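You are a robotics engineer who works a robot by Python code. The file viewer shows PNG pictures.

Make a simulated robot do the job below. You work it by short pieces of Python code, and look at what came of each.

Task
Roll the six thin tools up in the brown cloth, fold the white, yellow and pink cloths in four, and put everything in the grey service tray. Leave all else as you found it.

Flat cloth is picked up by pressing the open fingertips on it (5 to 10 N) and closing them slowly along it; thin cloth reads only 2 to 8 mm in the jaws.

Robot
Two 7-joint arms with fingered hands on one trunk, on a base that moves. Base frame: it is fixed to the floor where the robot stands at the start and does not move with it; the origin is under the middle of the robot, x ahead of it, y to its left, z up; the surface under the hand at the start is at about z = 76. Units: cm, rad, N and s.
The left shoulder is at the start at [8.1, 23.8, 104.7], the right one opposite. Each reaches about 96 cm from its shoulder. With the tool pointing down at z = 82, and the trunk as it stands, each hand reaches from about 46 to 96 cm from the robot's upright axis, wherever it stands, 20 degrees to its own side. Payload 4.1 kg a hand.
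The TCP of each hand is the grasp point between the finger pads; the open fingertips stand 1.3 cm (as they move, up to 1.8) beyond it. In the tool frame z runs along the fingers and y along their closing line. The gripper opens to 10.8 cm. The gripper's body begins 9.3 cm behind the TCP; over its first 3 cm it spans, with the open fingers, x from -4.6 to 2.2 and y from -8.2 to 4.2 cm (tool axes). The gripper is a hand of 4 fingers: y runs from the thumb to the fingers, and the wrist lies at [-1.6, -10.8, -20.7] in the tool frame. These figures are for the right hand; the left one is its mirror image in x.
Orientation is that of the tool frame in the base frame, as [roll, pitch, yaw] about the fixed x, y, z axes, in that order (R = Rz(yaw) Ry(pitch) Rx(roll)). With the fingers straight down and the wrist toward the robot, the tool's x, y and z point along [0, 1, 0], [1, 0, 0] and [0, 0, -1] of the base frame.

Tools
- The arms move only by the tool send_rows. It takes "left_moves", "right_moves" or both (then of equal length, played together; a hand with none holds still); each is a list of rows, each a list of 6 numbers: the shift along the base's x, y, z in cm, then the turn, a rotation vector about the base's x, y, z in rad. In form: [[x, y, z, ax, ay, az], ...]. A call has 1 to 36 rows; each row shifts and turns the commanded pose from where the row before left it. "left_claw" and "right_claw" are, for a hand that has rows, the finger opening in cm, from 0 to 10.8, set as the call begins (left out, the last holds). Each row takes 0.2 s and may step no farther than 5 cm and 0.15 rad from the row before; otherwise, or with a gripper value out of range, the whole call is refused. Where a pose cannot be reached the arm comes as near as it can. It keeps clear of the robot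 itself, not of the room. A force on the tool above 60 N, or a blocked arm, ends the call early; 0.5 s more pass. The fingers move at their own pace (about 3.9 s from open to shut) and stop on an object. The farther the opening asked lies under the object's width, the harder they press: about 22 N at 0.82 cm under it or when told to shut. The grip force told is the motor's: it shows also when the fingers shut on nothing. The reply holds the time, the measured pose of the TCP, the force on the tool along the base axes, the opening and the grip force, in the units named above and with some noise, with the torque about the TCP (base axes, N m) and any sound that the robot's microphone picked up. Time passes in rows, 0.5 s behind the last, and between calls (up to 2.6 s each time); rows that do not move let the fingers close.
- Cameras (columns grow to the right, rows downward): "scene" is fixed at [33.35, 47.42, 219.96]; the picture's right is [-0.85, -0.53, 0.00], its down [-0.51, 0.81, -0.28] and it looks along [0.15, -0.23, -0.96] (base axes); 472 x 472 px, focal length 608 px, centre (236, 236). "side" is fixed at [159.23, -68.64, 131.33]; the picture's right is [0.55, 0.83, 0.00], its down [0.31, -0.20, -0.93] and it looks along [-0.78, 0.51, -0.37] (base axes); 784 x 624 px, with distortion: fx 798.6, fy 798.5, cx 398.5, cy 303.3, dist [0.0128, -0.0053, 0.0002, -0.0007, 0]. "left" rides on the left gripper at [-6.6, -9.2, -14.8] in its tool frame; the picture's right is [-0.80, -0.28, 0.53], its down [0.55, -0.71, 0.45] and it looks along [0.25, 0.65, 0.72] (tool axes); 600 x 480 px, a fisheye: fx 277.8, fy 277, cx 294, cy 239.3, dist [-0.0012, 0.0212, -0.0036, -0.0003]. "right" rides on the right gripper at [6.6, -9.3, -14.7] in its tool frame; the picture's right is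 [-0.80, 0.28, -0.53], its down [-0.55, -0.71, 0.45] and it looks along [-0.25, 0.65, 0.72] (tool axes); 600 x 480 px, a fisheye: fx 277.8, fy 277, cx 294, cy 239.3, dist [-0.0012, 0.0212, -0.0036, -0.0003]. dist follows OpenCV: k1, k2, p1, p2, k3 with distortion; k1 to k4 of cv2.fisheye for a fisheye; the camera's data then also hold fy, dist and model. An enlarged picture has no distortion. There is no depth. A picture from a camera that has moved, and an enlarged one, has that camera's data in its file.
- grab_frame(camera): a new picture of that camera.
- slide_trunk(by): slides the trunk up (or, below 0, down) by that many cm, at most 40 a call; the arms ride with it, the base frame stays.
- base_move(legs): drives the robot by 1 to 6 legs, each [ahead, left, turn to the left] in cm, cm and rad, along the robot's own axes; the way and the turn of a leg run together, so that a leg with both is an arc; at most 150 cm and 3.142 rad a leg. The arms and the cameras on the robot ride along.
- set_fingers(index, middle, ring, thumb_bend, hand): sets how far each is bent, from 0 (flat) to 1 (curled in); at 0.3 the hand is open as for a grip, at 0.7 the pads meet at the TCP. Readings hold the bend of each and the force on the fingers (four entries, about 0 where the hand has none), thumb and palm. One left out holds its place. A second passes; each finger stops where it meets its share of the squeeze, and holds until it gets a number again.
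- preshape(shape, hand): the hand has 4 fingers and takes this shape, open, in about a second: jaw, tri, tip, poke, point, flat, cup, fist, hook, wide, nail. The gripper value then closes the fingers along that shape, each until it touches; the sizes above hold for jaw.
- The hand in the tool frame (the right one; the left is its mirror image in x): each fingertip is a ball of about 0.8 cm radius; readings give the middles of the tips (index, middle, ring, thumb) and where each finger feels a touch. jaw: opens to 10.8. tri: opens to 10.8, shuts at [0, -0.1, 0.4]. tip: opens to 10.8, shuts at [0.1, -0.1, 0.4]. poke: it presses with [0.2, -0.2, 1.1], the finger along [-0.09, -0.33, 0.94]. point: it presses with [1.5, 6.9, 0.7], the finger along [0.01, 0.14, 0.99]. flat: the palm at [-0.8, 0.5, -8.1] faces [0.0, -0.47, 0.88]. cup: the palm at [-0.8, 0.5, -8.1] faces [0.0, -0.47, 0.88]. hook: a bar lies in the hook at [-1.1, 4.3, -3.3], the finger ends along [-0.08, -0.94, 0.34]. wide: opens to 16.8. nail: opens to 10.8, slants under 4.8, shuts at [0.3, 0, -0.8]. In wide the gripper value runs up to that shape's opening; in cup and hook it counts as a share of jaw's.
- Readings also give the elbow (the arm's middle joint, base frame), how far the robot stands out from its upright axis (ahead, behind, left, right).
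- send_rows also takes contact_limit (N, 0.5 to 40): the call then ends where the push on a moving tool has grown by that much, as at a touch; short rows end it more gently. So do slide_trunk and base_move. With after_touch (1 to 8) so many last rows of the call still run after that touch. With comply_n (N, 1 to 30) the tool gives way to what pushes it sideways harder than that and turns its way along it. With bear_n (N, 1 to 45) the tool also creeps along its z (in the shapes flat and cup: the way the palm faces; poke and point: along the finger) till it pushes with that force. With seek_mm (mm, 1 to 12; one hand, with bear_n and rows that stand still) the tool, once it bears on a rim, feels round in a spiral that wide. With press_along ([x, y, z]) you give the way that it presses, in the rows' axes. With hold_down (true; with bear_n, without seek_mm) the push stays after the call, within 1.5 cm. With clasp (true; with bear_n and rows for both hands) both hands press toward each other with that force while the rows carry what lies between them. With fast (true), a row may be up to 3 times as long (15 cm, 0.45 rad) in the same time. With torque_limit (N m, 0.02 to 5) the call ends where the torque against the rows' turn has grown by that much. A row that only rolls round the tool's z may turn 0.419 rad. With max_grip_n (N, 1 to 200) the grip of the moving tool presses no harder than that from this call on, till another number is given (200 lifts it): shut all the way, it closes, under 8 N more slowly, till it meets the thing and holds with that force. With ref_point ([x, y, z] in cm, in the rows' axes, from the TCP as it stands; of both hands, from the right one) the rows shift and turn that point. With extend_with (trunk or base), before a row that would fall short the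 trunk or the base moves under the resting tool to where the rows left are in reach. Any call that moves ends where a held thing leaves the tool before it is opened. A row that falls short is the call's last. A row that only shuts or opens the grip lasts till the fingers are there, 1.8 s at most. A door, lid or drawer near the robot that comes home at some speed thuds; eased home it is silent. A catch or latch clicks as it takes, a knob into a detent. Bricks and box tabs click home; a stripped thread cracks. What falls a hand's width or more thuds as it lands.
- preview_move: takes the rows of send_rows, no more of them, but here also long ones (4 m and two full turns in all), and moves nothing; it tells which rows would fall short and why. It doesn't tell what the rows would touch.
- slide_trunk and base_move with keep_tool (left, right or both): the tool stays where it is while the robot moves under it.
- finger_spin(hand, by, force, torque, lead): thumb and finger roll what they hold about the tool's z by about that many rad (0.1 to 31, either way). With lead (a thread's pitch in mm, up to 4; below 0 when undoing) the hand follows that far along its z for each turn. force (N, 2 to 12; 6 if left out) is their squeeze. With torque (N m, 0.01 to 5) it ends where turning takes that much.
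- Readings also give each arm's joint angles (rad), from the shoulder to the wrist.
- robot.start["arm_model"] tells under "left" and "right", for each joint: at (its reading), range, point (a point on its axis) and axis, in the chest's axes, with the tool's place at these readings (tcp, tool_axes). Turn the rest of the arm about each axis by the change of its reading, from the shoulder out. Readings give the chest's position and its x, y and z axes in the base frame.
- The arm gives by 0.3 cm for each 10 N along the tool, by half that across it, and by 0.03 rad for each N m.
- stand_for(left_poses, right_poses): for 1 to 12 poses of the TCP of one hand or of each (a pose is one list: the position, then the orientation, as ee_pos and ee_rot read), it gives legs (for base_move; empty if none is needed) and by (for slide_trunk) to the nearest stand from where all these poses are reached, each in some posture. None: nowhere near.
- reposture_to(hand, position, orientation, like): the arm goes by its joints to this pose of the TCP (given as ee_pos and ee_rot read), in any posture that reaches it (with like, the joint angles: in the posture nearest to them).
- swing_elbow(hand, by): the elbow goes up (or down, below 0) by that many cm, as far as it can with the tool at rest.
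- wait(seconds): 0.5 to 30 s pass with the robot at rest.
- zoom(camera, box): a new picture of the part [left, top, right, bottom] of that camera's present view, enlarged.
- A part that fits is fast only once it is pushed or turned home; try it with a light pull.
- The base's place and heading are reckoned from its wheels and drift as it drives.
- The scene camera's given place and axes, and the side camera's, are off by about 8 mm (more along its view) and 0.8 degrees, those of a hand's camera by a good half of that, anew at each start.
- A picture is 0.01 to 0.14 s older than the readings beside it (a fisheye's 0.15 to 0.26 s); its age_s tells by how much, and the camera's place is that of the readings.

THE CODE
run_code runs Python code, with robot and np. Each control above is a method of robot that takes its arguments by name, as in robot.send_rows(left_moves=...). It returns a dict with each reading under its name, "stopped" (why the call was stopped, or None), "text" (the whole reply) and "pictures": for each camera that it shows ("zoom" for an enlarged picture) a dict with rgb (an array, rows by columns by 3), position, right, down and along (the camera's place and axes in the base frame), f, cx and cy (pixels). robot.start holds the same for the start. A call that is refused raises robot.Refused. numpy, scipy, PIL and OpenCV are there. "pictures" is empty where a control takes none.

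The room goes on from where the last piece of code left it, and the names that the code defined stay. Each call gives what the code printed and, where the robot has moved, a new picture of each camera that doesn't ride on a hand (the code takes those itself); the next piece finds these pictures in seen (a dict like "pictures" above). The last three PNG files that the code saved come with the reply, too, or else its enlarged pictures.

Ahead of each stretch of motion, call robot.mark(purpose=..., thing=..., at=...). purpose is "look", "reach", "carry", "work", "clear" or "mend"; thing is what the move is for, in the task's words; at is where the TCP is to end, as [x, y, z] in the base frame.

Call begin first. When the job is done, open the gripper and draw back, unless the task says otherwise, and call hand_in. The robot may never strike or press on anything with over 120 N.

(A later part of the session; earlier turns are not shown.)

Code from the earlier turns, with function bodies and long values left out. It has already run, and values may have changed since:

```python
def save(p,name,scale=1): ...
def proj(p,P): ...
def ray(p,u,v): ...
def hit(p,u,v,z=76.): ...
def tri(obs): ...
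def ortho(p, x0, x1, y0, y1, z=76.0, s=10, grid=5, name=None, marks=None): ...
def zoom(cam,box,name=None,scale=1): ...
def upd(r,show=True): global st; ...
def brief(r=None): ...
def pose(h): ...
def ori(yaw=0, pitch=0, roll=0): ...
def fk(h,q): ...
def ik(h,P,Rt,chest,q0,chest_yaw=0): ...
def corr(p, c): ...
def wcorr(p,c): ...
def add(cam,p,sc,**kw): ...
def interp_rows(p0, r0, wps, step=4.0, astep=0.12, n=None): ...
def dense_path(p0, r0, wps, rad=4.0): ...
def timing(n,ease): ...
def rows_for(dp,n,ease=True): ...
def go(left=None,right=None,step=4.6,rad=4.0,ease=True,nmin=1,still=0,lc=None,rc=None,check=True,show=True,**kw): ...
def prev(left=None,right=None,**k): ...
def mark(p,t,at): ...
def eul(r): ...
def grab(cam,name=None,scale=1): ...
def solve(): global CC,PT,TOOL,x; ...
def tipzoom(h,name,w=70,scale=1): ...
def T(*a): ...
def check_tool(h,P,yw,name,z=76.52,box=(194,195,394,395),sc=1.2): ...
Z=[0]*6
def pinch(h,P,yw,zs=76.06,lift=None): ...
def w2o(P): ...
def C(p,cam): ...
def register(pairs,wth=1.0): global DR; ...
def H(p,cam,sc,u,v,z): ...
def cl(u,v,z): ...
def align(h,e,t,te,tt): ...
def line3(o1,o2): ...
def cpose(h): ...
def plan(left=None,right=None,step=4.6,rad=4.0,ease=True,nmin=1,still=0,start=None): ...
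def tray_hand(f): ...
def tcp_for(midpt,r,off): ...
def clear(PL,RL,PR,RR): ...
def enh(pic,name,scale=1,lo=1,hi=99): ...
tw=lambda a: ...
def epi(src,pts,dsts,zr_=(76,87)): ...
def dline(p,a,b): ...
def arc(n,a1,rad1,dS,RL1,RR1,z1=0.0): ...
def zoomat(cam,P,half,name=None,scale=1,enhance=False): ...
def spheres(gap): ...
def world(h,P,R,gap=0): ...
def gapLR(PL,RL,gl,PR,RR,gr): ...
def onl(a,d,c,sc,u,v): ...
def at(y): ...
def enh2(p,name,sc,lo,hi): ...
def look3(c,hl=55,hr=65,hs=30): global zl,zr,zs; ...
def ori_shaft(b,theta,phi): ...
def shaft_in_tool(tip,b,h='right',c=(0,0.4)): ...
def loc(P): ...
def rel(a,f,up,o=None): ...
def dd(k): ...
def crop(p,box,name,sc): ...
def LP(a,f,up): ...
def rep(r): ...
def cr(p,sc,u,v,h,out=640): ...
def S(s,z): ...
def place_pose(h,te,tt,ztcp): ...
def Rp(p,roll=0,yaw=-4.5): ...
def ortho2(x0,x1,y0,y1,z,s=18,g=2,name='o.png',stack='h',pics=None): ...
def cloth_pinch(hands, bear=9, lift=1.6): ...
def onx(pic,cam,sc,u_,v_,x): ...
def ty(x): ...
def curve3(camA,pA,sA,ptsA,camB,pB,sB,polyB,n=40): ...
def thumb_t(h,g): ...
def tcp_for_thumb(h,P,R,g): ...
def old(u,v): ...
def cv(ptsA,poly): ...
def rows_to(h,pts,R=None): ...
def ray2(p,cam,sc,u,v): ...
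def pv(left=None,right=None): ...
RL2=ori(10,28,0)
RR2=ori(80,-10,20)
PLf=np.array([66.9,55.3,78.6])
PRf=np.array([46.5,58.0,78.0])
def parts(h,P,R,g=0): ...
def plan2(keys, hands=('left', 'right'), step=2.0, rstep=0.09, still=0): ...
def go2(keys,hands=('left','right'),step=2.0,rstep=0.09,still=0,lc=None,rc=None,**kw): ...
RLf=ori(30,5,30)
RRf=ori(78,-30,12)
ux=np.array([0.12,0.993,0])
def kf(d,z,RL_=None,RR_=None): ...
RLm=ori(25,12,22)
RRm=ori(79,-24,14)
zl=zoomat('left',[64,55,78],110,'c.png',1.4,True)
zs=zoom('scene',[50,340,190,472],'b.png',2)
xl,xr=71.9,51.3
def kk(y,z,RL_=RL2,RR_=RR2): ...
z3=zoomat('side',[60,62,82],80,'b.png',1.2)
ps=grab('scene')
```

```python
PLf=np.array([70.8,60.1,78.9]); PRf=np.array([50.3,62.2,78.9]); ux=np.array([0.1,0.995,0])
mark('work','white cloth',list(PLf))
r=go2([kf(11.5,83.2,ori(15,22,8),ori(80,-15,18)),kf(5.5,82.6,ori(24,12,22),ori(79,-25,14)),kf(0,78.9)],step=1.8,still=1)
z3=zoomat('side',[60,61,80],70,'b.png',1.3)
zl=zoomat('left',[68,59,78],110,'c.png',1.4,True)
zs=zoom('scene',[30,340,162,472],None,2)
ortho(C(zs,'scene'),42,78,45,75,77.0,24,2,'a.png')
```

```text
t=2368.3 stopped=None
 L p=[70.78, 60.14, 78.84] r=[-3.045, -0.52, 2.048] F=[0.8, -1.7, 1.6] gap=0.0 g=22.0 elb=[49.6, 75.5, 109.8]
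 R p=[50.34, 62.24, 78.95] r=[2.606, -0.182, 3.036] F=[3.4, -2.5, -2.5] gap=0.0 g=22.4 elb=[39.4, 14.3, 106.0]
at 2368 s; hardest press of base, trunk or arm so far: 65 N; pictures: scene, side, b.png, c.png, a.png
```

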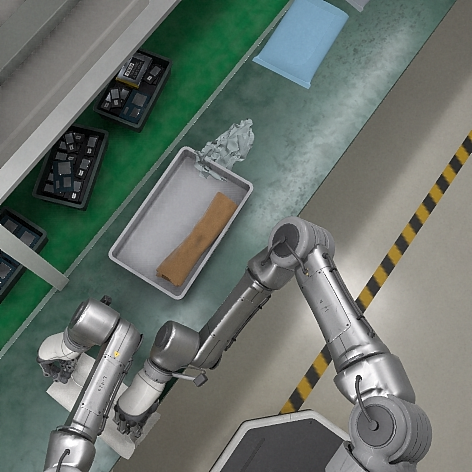

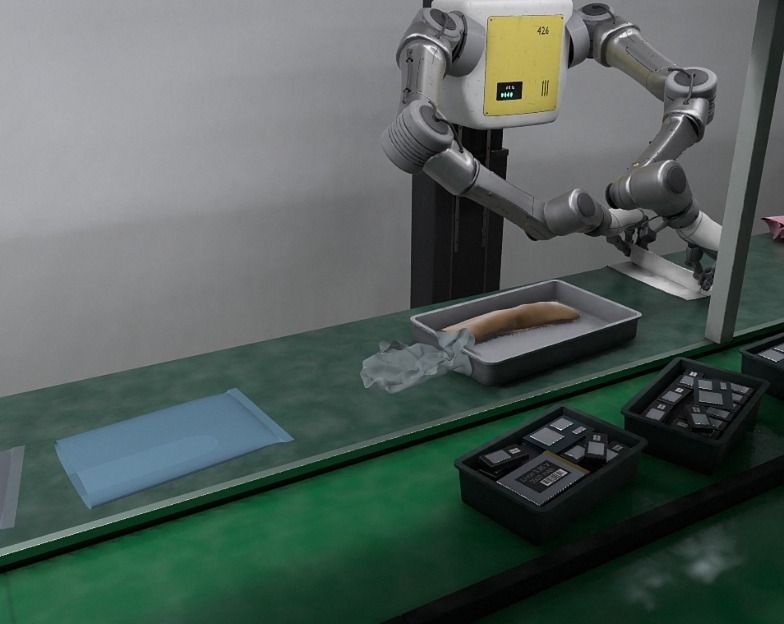

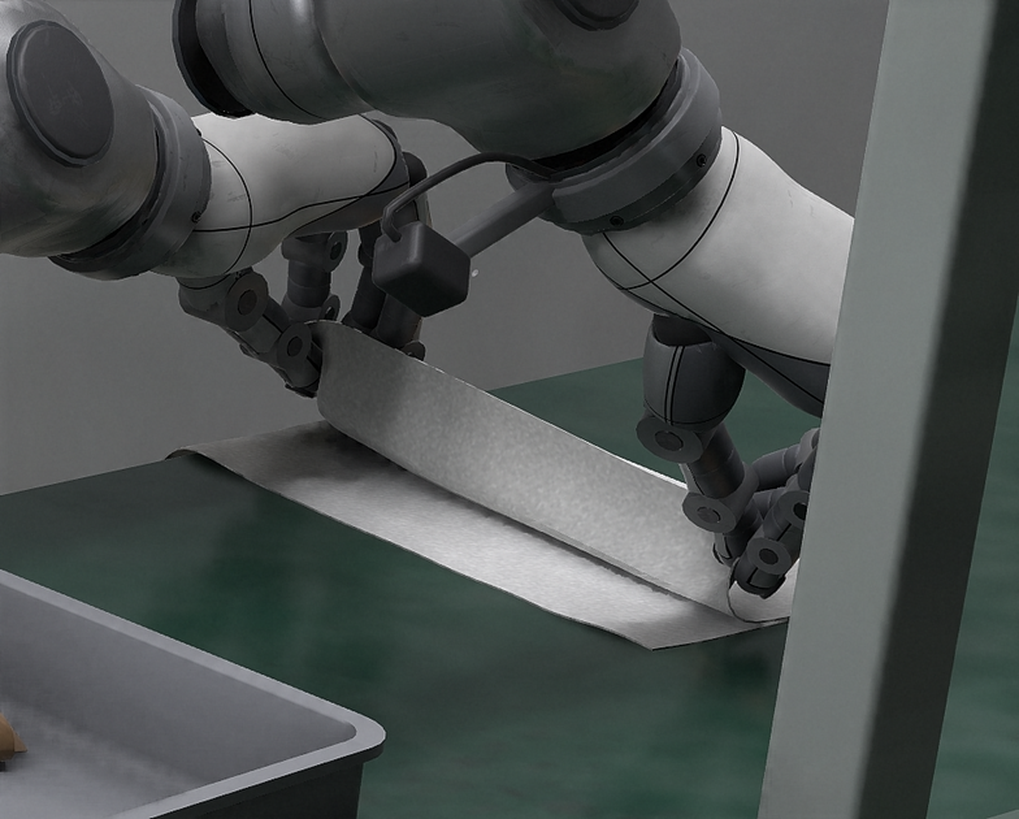

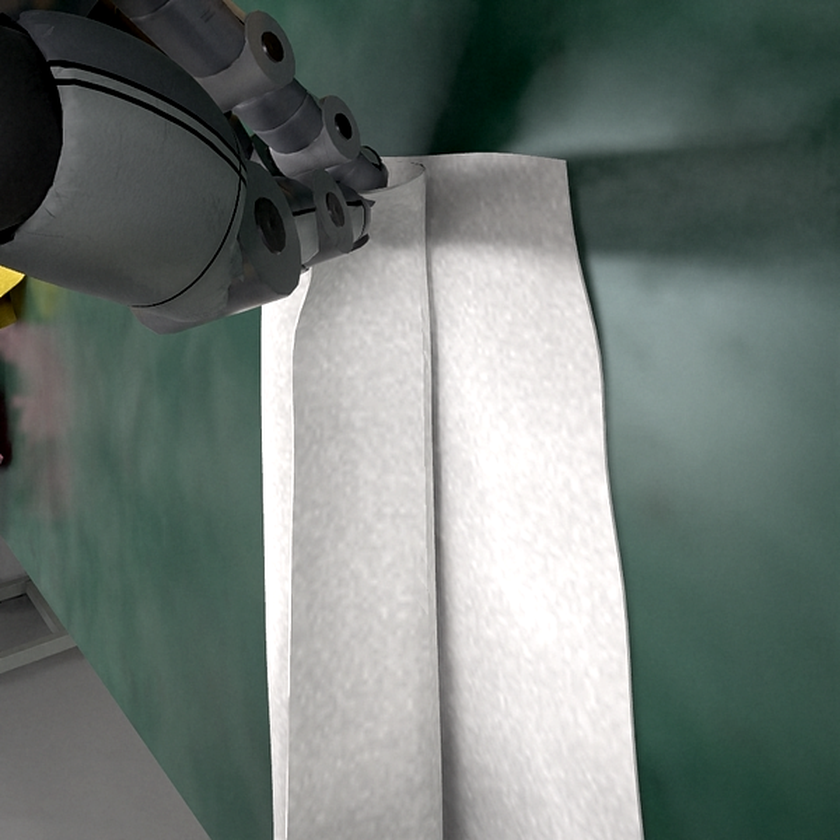

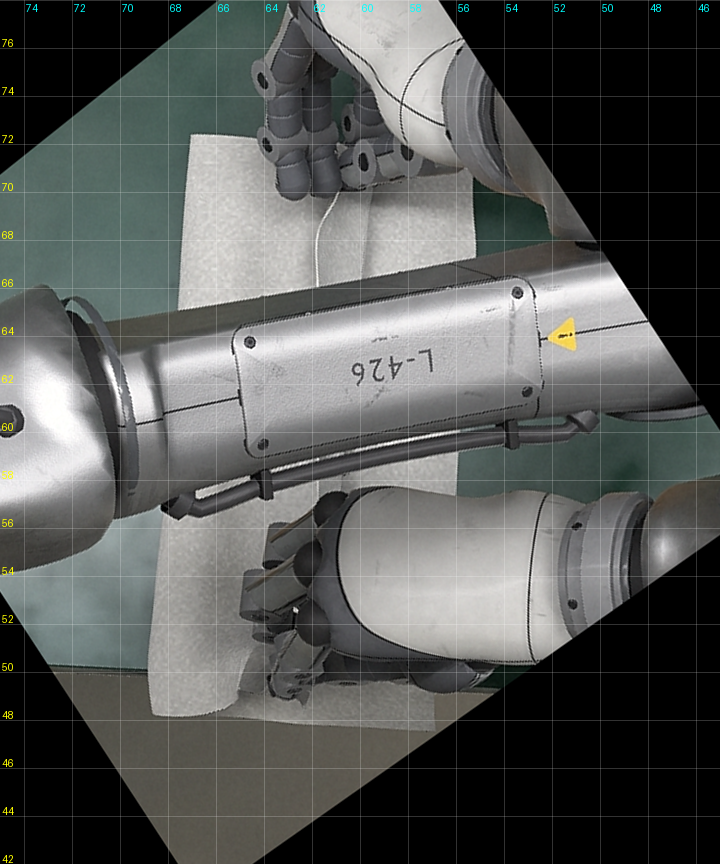

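```python
mark('clear','white cloth',[70,53,85])
r=upd(robot.send_rows(left_moves=[Z,Z,[0,-0.3,0.1,0,0,0],[0,-0.6,0.2,0,0,0]],right_moves=[Z,Z,[0,-0.3,0.1,0,0,0],[0,-0.6,0.2,0,0,0]],left_claw=2.6,right_claw=2.6),True)
r=go2([kf(-4,80.0),kf(-7,83.5)],step=1.6,still=1)
z3=zoomat('side',[60,61,80],70,'b.png',1.3)
zl=grab('left','c.png',1.6)
zs=zoom('scene',[30,340,162,472],None,2)
ortho(C(zs,'scene'),42,78,45,75,76.6,24,2,'a.png')
```

```text
t=2370.3 stopped=None
 L p=[70.8, 59.24, 79.19] r=[-3.045, -0.52, 2.048] F=[1.2, -0.3, 0.2] gap=2.6 g=0.0 elb=[49.4, 74.6, 109.8]
 R p=[50.3, 61.37, 79.27] r=[2.605, -0.182, 3.036] F=[1.8, -1.5, -2.0] gap=2.63 g=0.1 elb=[39.1, 13.6, 106.5]
t=2371.9 stopped=None
 L p=[70.06, 53.07, 83.47] r=[-3.035, -0.519, 2.043] F=[1.6, -0.1, -0.2] gap=2.6 g=0.1 elb=[48.3, 68.7, 113.1]
 R p=[49.6, 55.16, 83.48] r=[2.606, -0.182, 3.036] F=[2.2, -2.1, -2.8] gap=2.63 g=0.0 elb=[36.9, 8.9, 111.9]
at 2372 s; hardest press of base, trunk or arm so far: 65 N; pictures: scene, side, b.png, c.png, a.png
```

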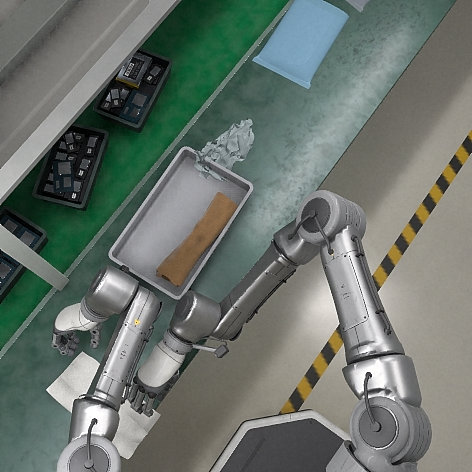

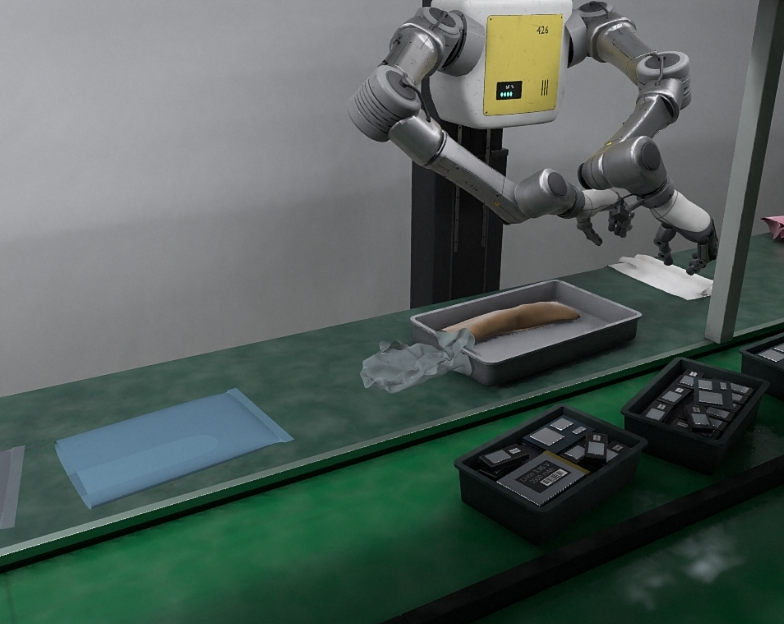

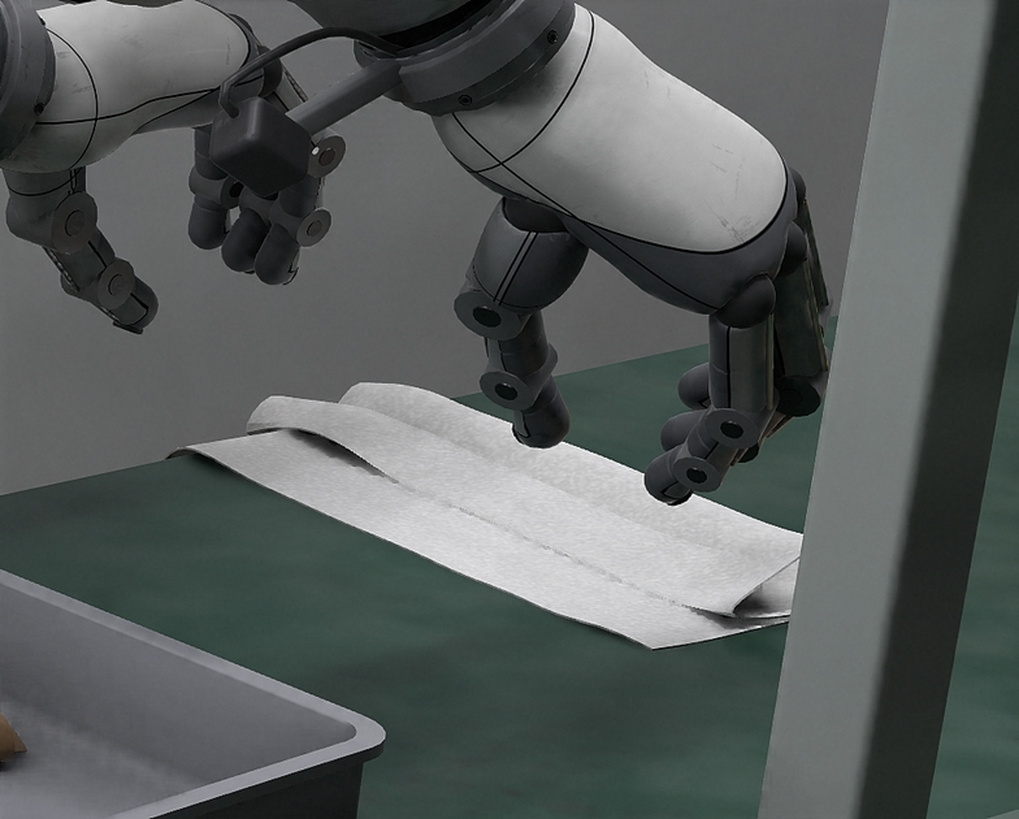

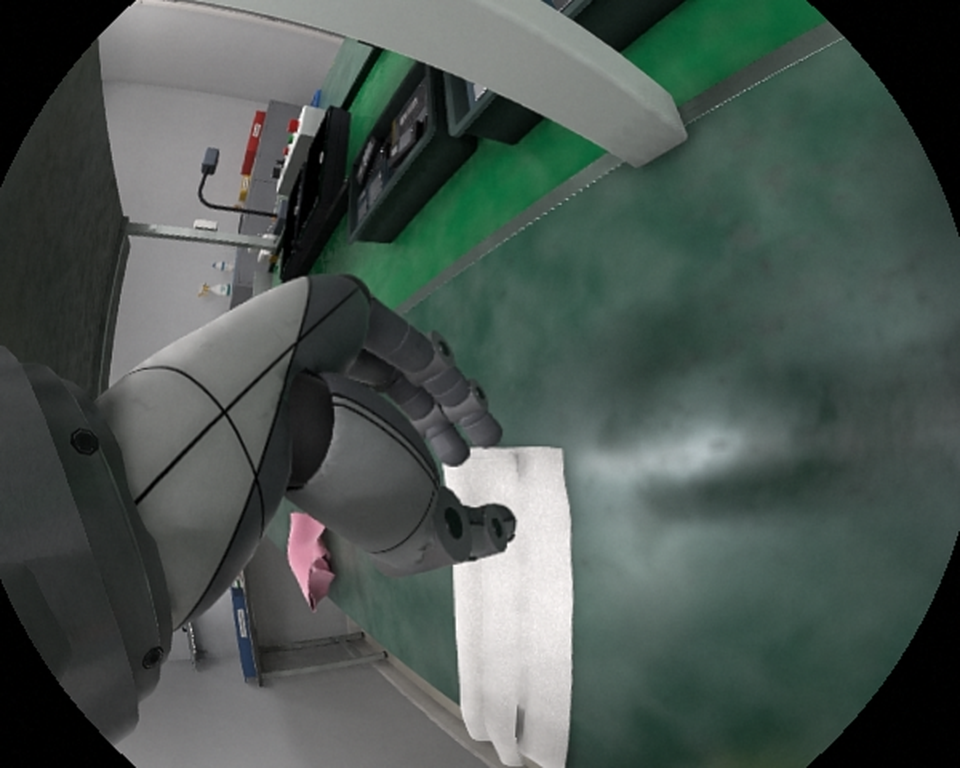

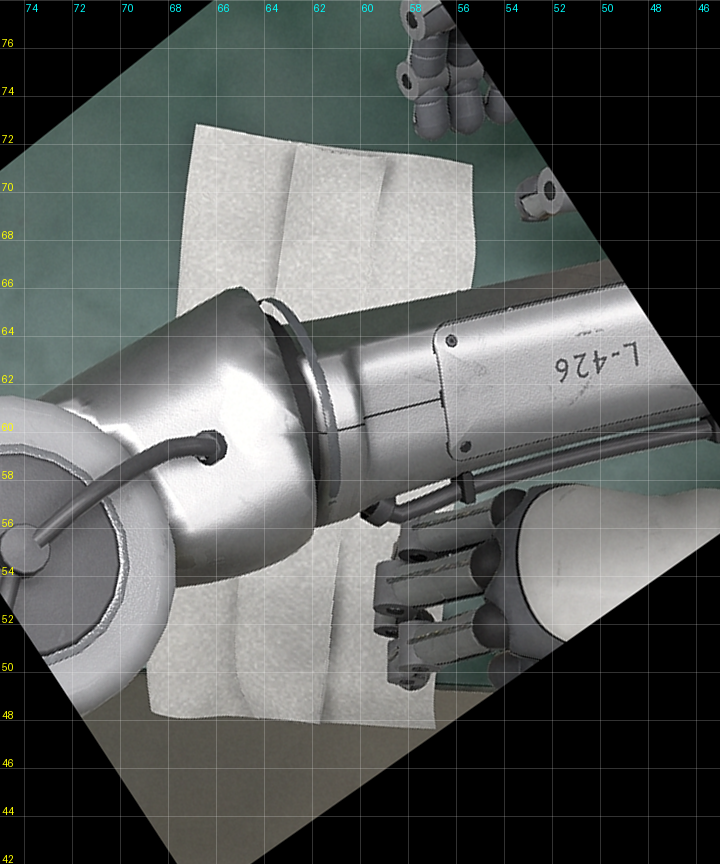

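```python
zl=zoomat('left',[66,62,77],75,'a.png',1.6,True)
zr=zoomat('right',[54,63,77],75,'b.png',1.6,True)
zs1=zoom('side',[600,240,720,310],'c.png',1.6)
```

```text
at 2372 s; hardest press of base, trunk or arm so far: 65 N; pictures: a.png, b.png, c.png
```

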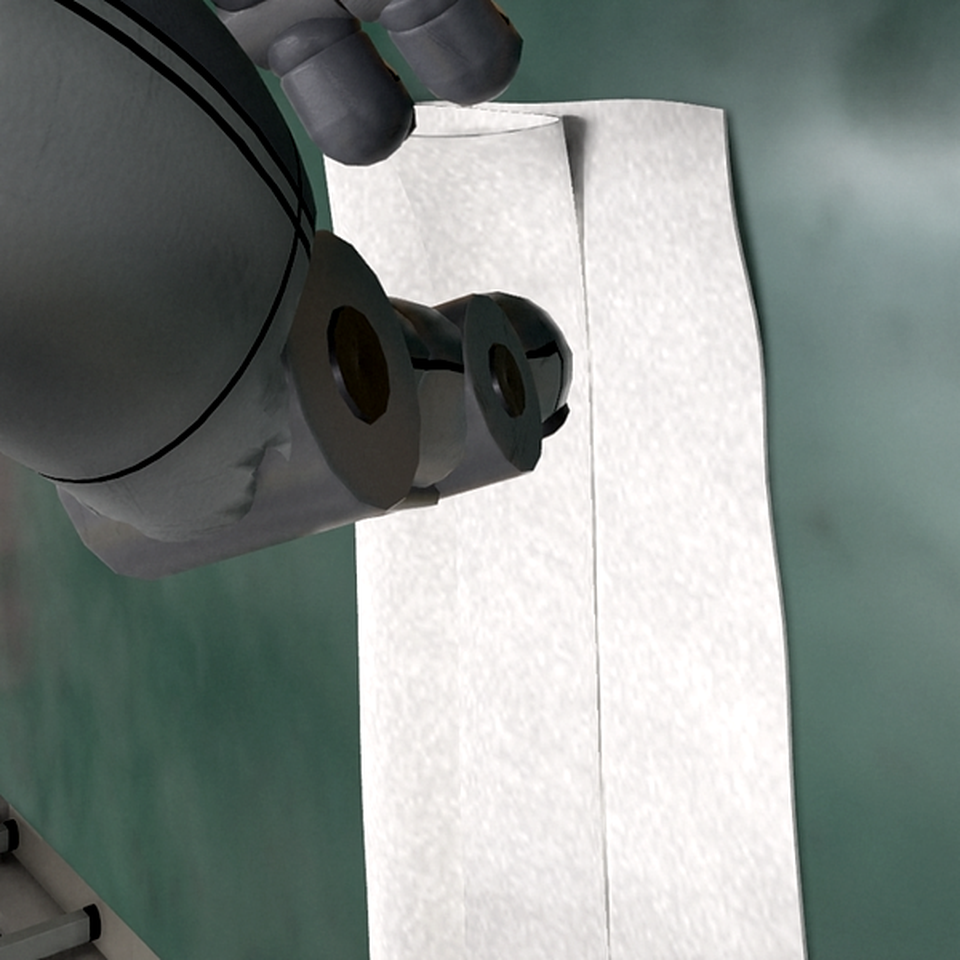

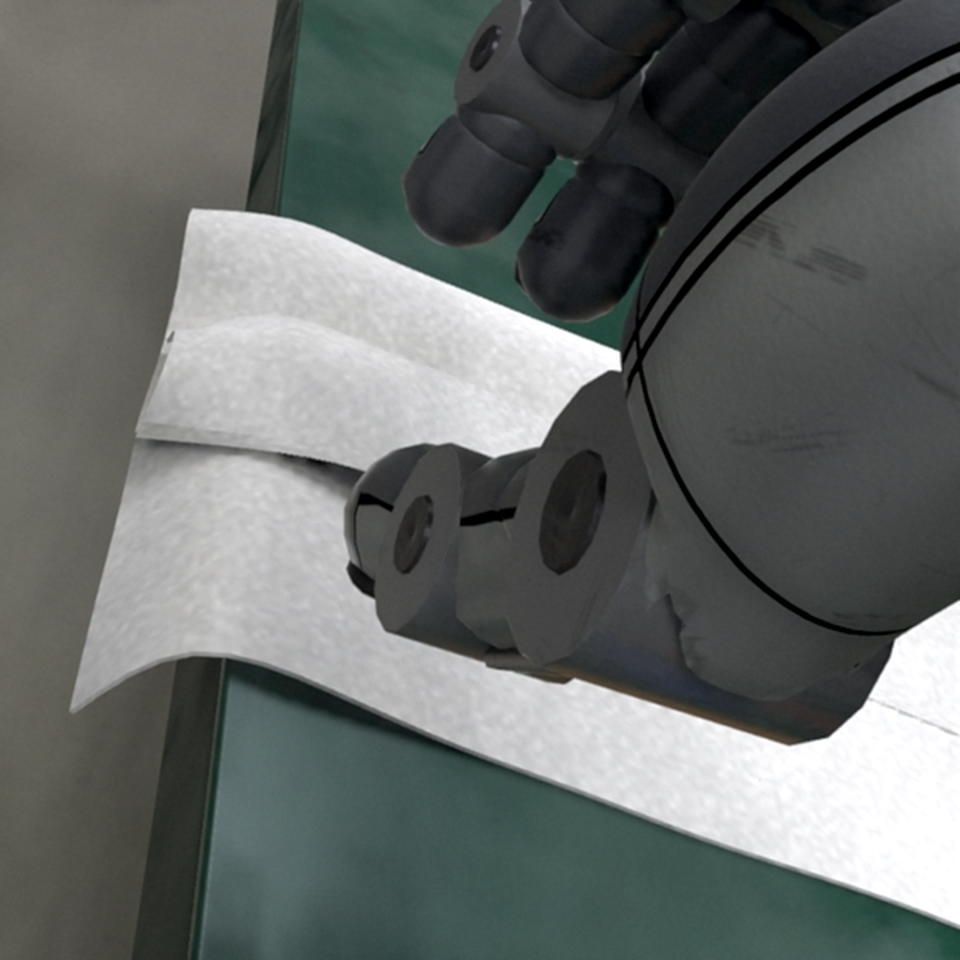

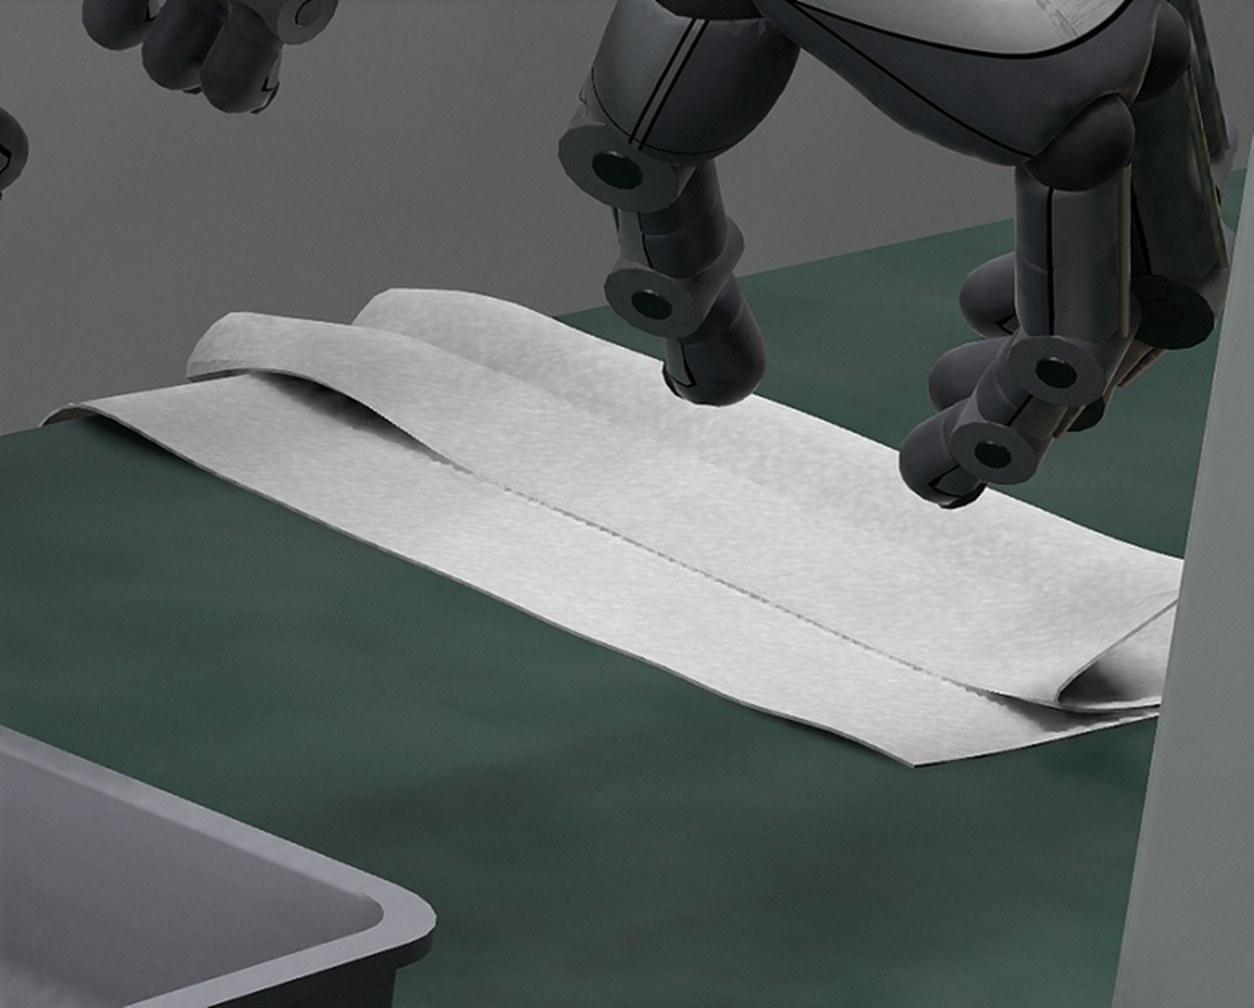

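```python
def on_y(p,cam,sc,u,v,yf):
    best=min(((abs(H(p,cam,sc,u,v,z)[1]-yf(H(p,cam,sc,u,v,z)[0])),z) for z in np.arange(76,80,0.05))); return np.round(H(p,cam,sc,u,v,best[1]),2)
ye=lambda x: 62.6+(72-x)*0.125; yc=lambda x: 58.9+(71.5-x)*0.125
for u,v in [(1178,595),(1100,597),(1030,588),(850,530),(660,450),(450,350),(240,313)]: print('edge',on_y(zs1,'side',1.6,u,v,ye))
for u,v in [(1058,700),(980,690),(750,590),(470,470),(350,390),(250,372),(190,375)]: print('crease',on_y(zs1,'side',1.6,u,v,yc))
for u,v in [(1180,560),(900,450),(520,305)]: print('crest',on_y(zs1,'side',1.6,u,v,lambda x:66.2+(72-x)*0.085))
Rt=ori(-85,-22,-15)
thp=[[70.8,66.0,80.5],[70.8,63.6,77.75],[70.3,60.5,77.7],[68,58.6,77.8],[56,60,77.8],[50,60.8,78.5]]
Lp=[([72,60,88],ori(-20,-5,10))]+[(tcp_for_thumb('left',p,Rt,9),Rt) for p in thp]
print([np.round(p,1) for p,_ in Lp]); print(pv(Lp,None))
for yaw,pit in [(0,-50),(20,-50),(35,-50),(20,-35)]:
    print(yaw,pit,pv(None,[([44,52,85],ori(50,-35,5)),([43,62,80],ori(yaw,pit,0)),([49.5,63,77.5],ori(yaw,pit,0))])[:160])
```

```text
edge [70.72 62.74 77.75]
edge [68.93 62.98 77.1 ]
edge [67.25 63.22 76.7 ]
edge [62.7  63.78 76.35]
edge [57.61 64.37 76.35]
edge [51.55 65.16 76.55]
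edge [46.49 64.62 76.  ]
crease [71.2  58.98 76.6 ]
crease [69.46 59.1  76.2 ]
crease [63.57 59.89 76.15]
crease [55.97 60.8  76.1 ]
crease [52.41 61.24 76.65]
crease [49.47 61.65 76.1 ]
crease [48.75 60.69 76.  ]
crest [68.01 66.58 76.85]
crest [61.13 67.09 76.9 ]
crest [50.81 68.06 76.8 ]
[array([72, 60, 88]), array([70.7, 61.2, 82.9]), array([70.7, 58.8, 80.1]), array([70.2, 55.7, 80.1]), array([67.9, 53.8, 80.2]), array([55.9, 55.2, 80.2]), array([49.9, 56. , 80.9])]
every row is in reach
0 -50 every row is in reach
20 -50 every row is in reach
35 -50 every row is in reach
20 -35 every row is in reach
at 2372 s; hardest press of base, trunk or arm so far: 65 N; pictures: scene, side
```

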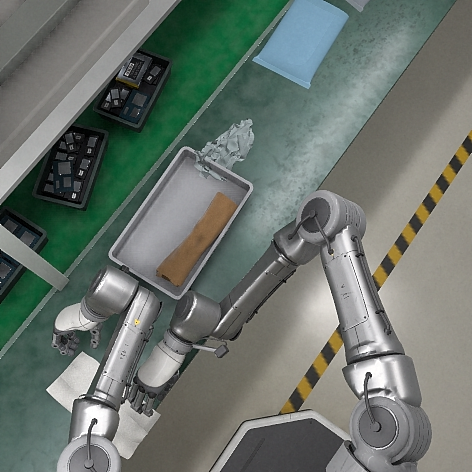

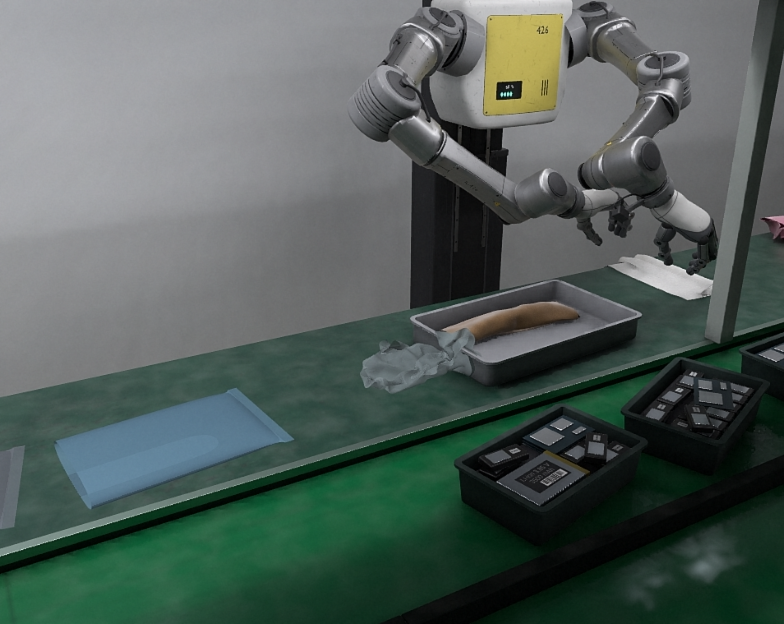

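```python
Rt=ori(-85,-24,-15)
mark('mend','white cloth',[71.3,61,82])
Ph=tcp_for_thumb('left',[71.3,65.2,79.0],Rt,9)
r=go2([(([71,58,88],ori(-10,-3,16)),([46.5,49,86],ori(68,-32,8))),(([71.3,61.5,86],ori(-60,-17,-5)),([44,46,87],ori(55,-34,3))),((Ph,Rt),([43.5,45.5,87],ori(45,-35,0)))],step=4,rstep=0.12,lc=9,rc=4.5,still=1)
print(pose('left')[0]+pose('left')[1].apply(r['left_fingertips'][3]))
zl=zoomat('left',[71,63,77.5],60,'a.png',1.4,True)
zr=zoomat('right',[62,62,77],75,'b.png',1.6,True)
```

```text
t=2377.0 stopped=None
 L p=[71.25, 60.58, 81.65] r=[2.712, 0.237, -0.02] F=[-1.6, 1.2, 1.3] gap=9.06 g=0.0 elb=[50.8, 91.2, 114.6]
 R p=[43.5, 45.56, 87.04] r=[2.532, 0.001, 2.359] F=[1.5, -1.5, -2.9] gap=4.37 g=0.2 elb=[6.9, 5.0, 97.2]
[71.38342327 65.31075349 79.12730904]
at 2377 s; hardest press of base, trunk or arm so far: 65 N; pictures: scene, side, a.png, b.png
```

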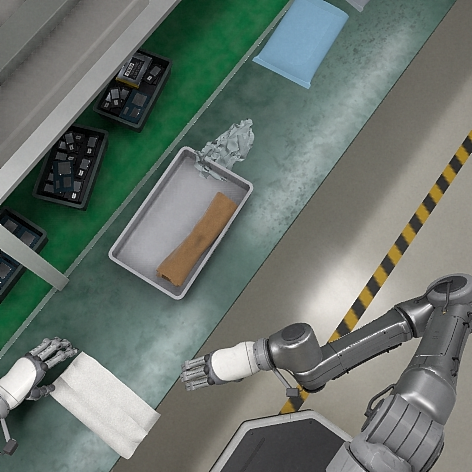

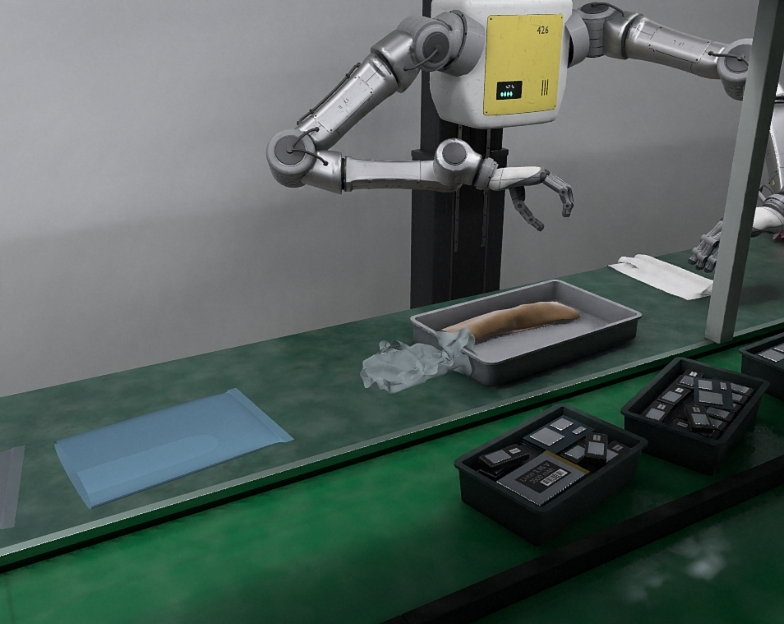

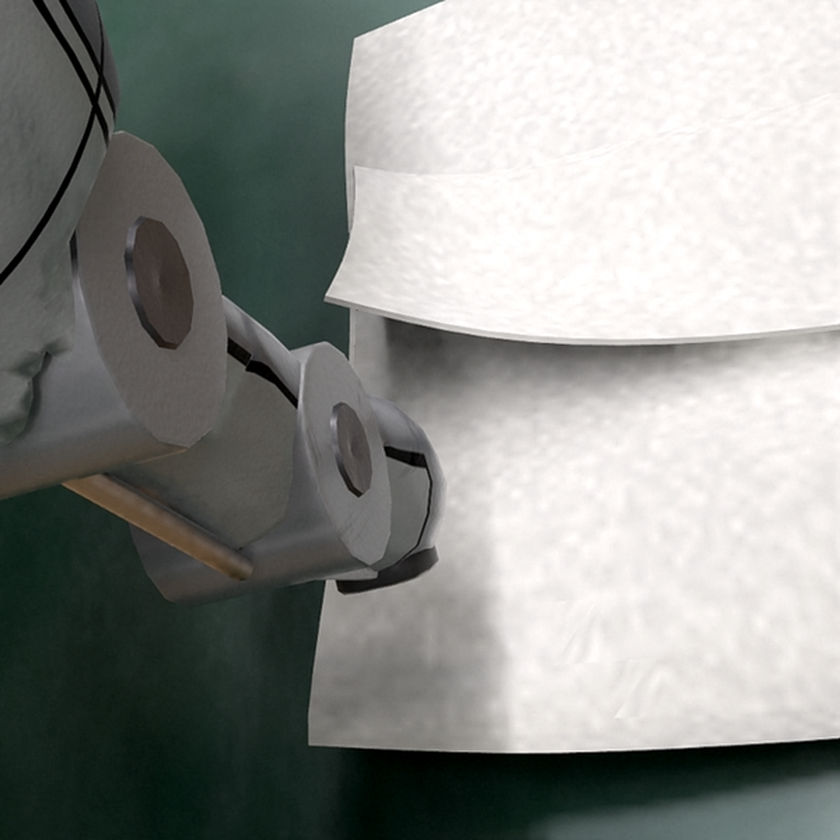

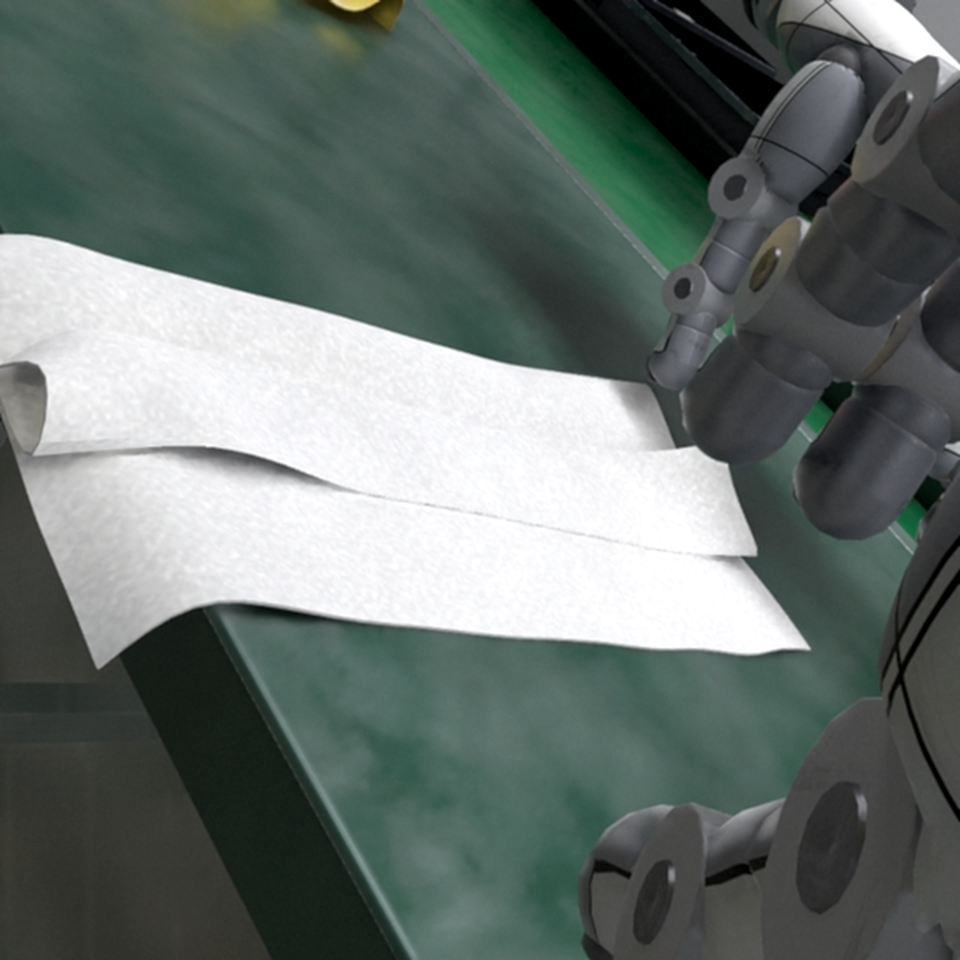

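```python
print(T(('left',zl,1.4,326,298),('right',zr,1.6,696,448)),T(('left',zl,1.4,355,167),('right',zr,1.6,756,555)),T(('left',zl,1.4,355,38),('right',zr,1.6,809,649)))
thp=[[71.2,64.2,77.75],[71.1,62.9,77.4],[70.9,61,77.45],[70.2,58.8,77.7],[68.5,57.9,77.8]]
r=go2([((tcp_for_thumb('left',p,Rt,9),Rt),) for p in thp],hands=('left',),step=1.0)
zl=zoomat('left',[68,60,77.5],75,'a.png',1.4,True)
zr=zoomat('right',[62,61,77],75,'b.png',1.6,True)
```

```text
(array([71.33, 62.65, 78.16]), array([0.33, 0.33])) (array([71.32, 58.92, 76.9 ]), array([0.12, 0.12])) (array([71.11, 55.45, 76.25]), array([0.13, 0.13]))
t=2379.6 stopped=None
 L p=[68.41, 53.18, 80.34] r=[2.712, 0.236, -0.019] F=[1.0, 0.2, 0.5] gap=9.06 g=0.0 elb=[51.1, 88.5, 113.7]
 R p=[43.53, 45.55, 87.04] r=[2.532, 0.001, 2.359] F=[1.5, -1.6, -2.9] gap=4.37 g=0.1 elb=[7.0, 5.0, 97.2]
at 2380 s; hardest press of base, trunk or arm so far: 65 N; pictures: scene, side, a.png, b.png
```

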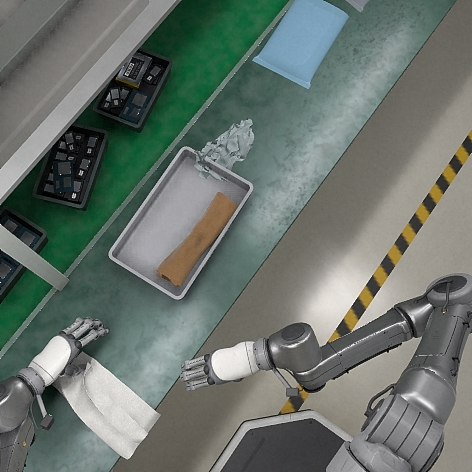

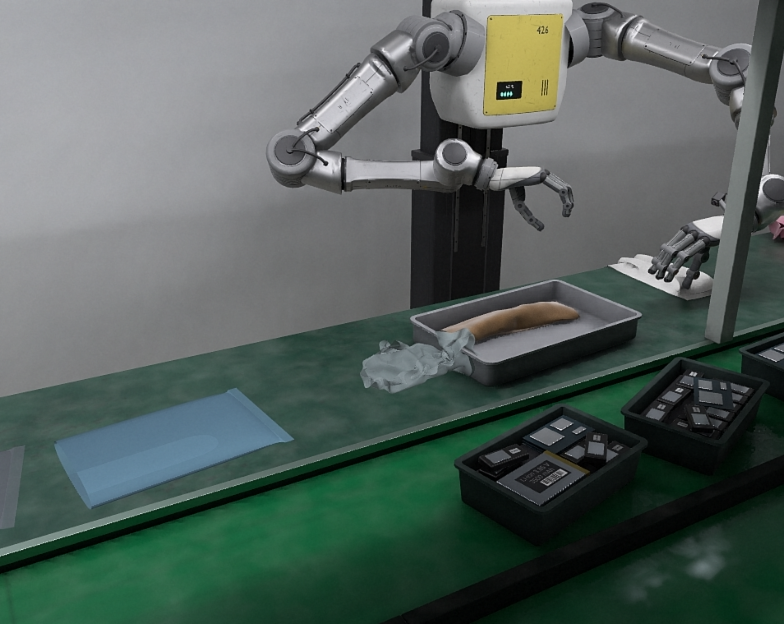

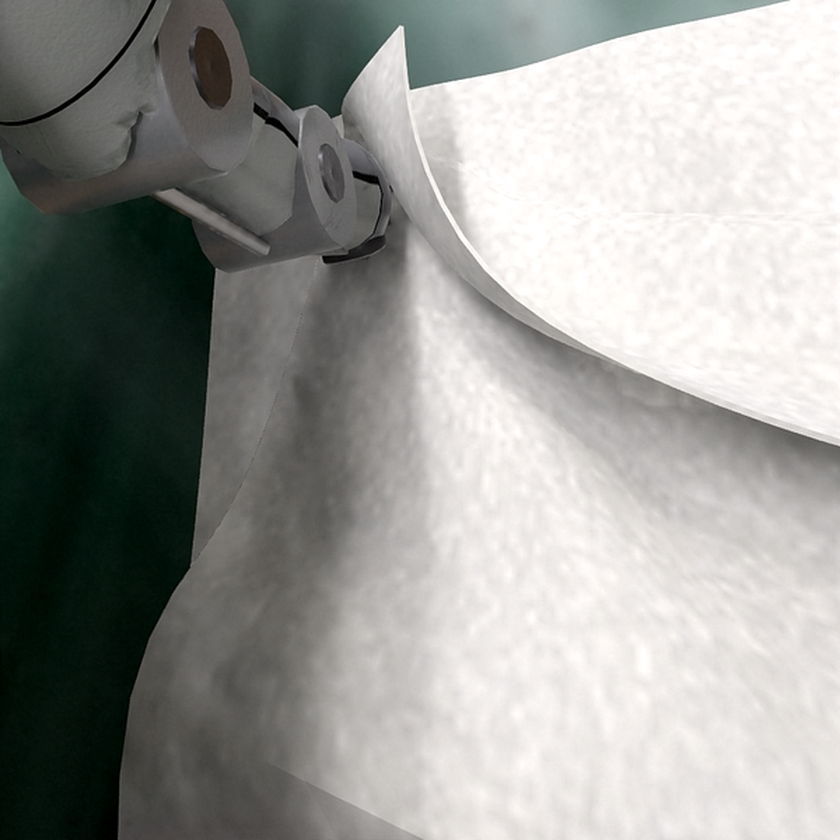

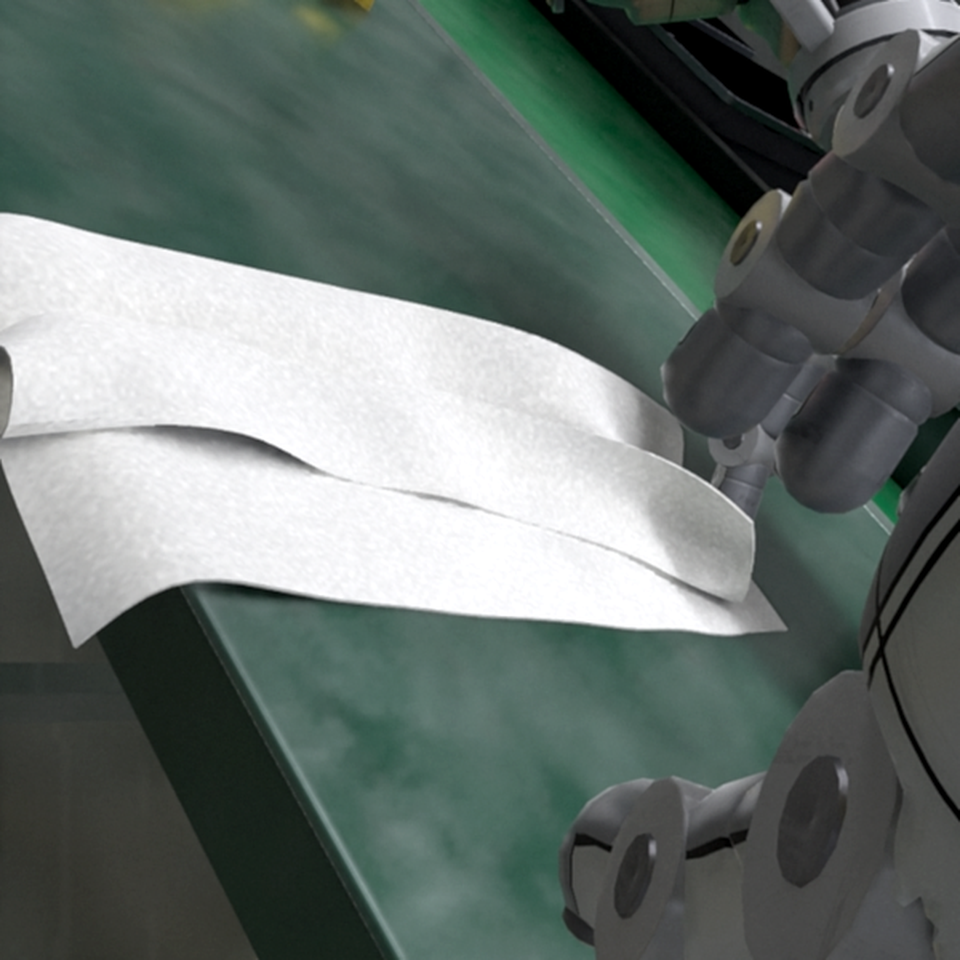

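```python
print('tip',T(('left',zl,1.4,402,27),('right',zr,1.6,752,520)),'base',T(('left',zl,1.4,343,105),('right',zr,1.6,742,600)))
c=curve3('left',zl,1.4,[(410,110),(440,205),(500,290),(620,365),(800,430)],'right',zr,1.6,[(752,520),(700,480),(650,455),(560,425),(450,392),(300,350)],12)
```

```text
tip (array([66.49, 56.49, 79.3 ]), array([0.11, 0.11])) base (array([68.22, 55.78, 76.92]), array([0.05, 0.05]))
(410, 110) (array([66.7, 58. , 79. ]), 0.01, (714, 490))
(440, 205) (array([66.6, 59.3, 78.7]), 0.0, (677, 468))
(500, 290) (array([66.2, 60.4, 78.3]), 0.06, (641, 452))
(620, 365) (array([65. , 61.5, 77.9]), 0.03, (584, 433))
(800, 430) (array([63.4, 62.4, 77.6]), 0.05, (530, 416))
at 2380 s; hardest press of base, trunk or arm so far: 65 N; pictures: none, as the robot has not moved
```

```python
for yw in (-115,-130,-145):
  for rl in (-10,0,10):
    Rq=ori(yw,-18,rl); Pq=tcp_for_thumb('left',[68.2,57.9,78.2],Rq,3)
    print(yw,rl,pv([(Pq,Rq),([70,58,86],ori(-90,0,0)),([70.3,56.5,78.2],ori(-70,42,-10))],None)[:120])
```

```text
-115 -10 left hand would fall short: row 3 (row 3: joint 3 at its end (1 is at the shoulder); short by 0.6 cm and 0.052 rad; anot
-115 0 left hand would fall short: row 3 (row 3: joint 3 at its end (1 is at the shoulder); short by 0.6 cm and 0.052 rad; anot
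-115 10 left hand would fall short: row 3 (row 3: joint 3 at its end (1 is at the shoulder); short by 0.6 cm and 0.052 rad; anot
-130 -10 left hand would fall short: row 1, 3 (row 1: joint 3 at its end (1 is at the shoulder); short by 1.1 cm and 0.244 rad; a
-130 0 left hand would fall short: row 3 (row 3: joint 3 at its end (1 is at the shoulder); short by 0.6 cm and 0.052 rad; anot
-130 10 left hand would fall short: row 3 (row 3: joint 3 at its end (1 is at the shoulder); short by 0.6 cm and 0.052 rad; anot
-145 -10 left hand would fall short: row 1, 2, 3 (row 1: joint 3 at its end (1 is at the shoulder); short by 2.3 cm and 0.559 rad
-145 0 left hand would fall short: row 1, 3 (row 1: joint 3 at its end (1 is at the shoulder); short by 1.5 cm and 0.367 rad; a
-145 10 left hand would fall short: row 3 (row 3: joint 3 at its end (1 is at the shoulder); short by 0.6 cm and 0.052 rad; anot
at 2380 s; hardest press of base, trunk or arm so far: 65 N; pictures: scene, side
```

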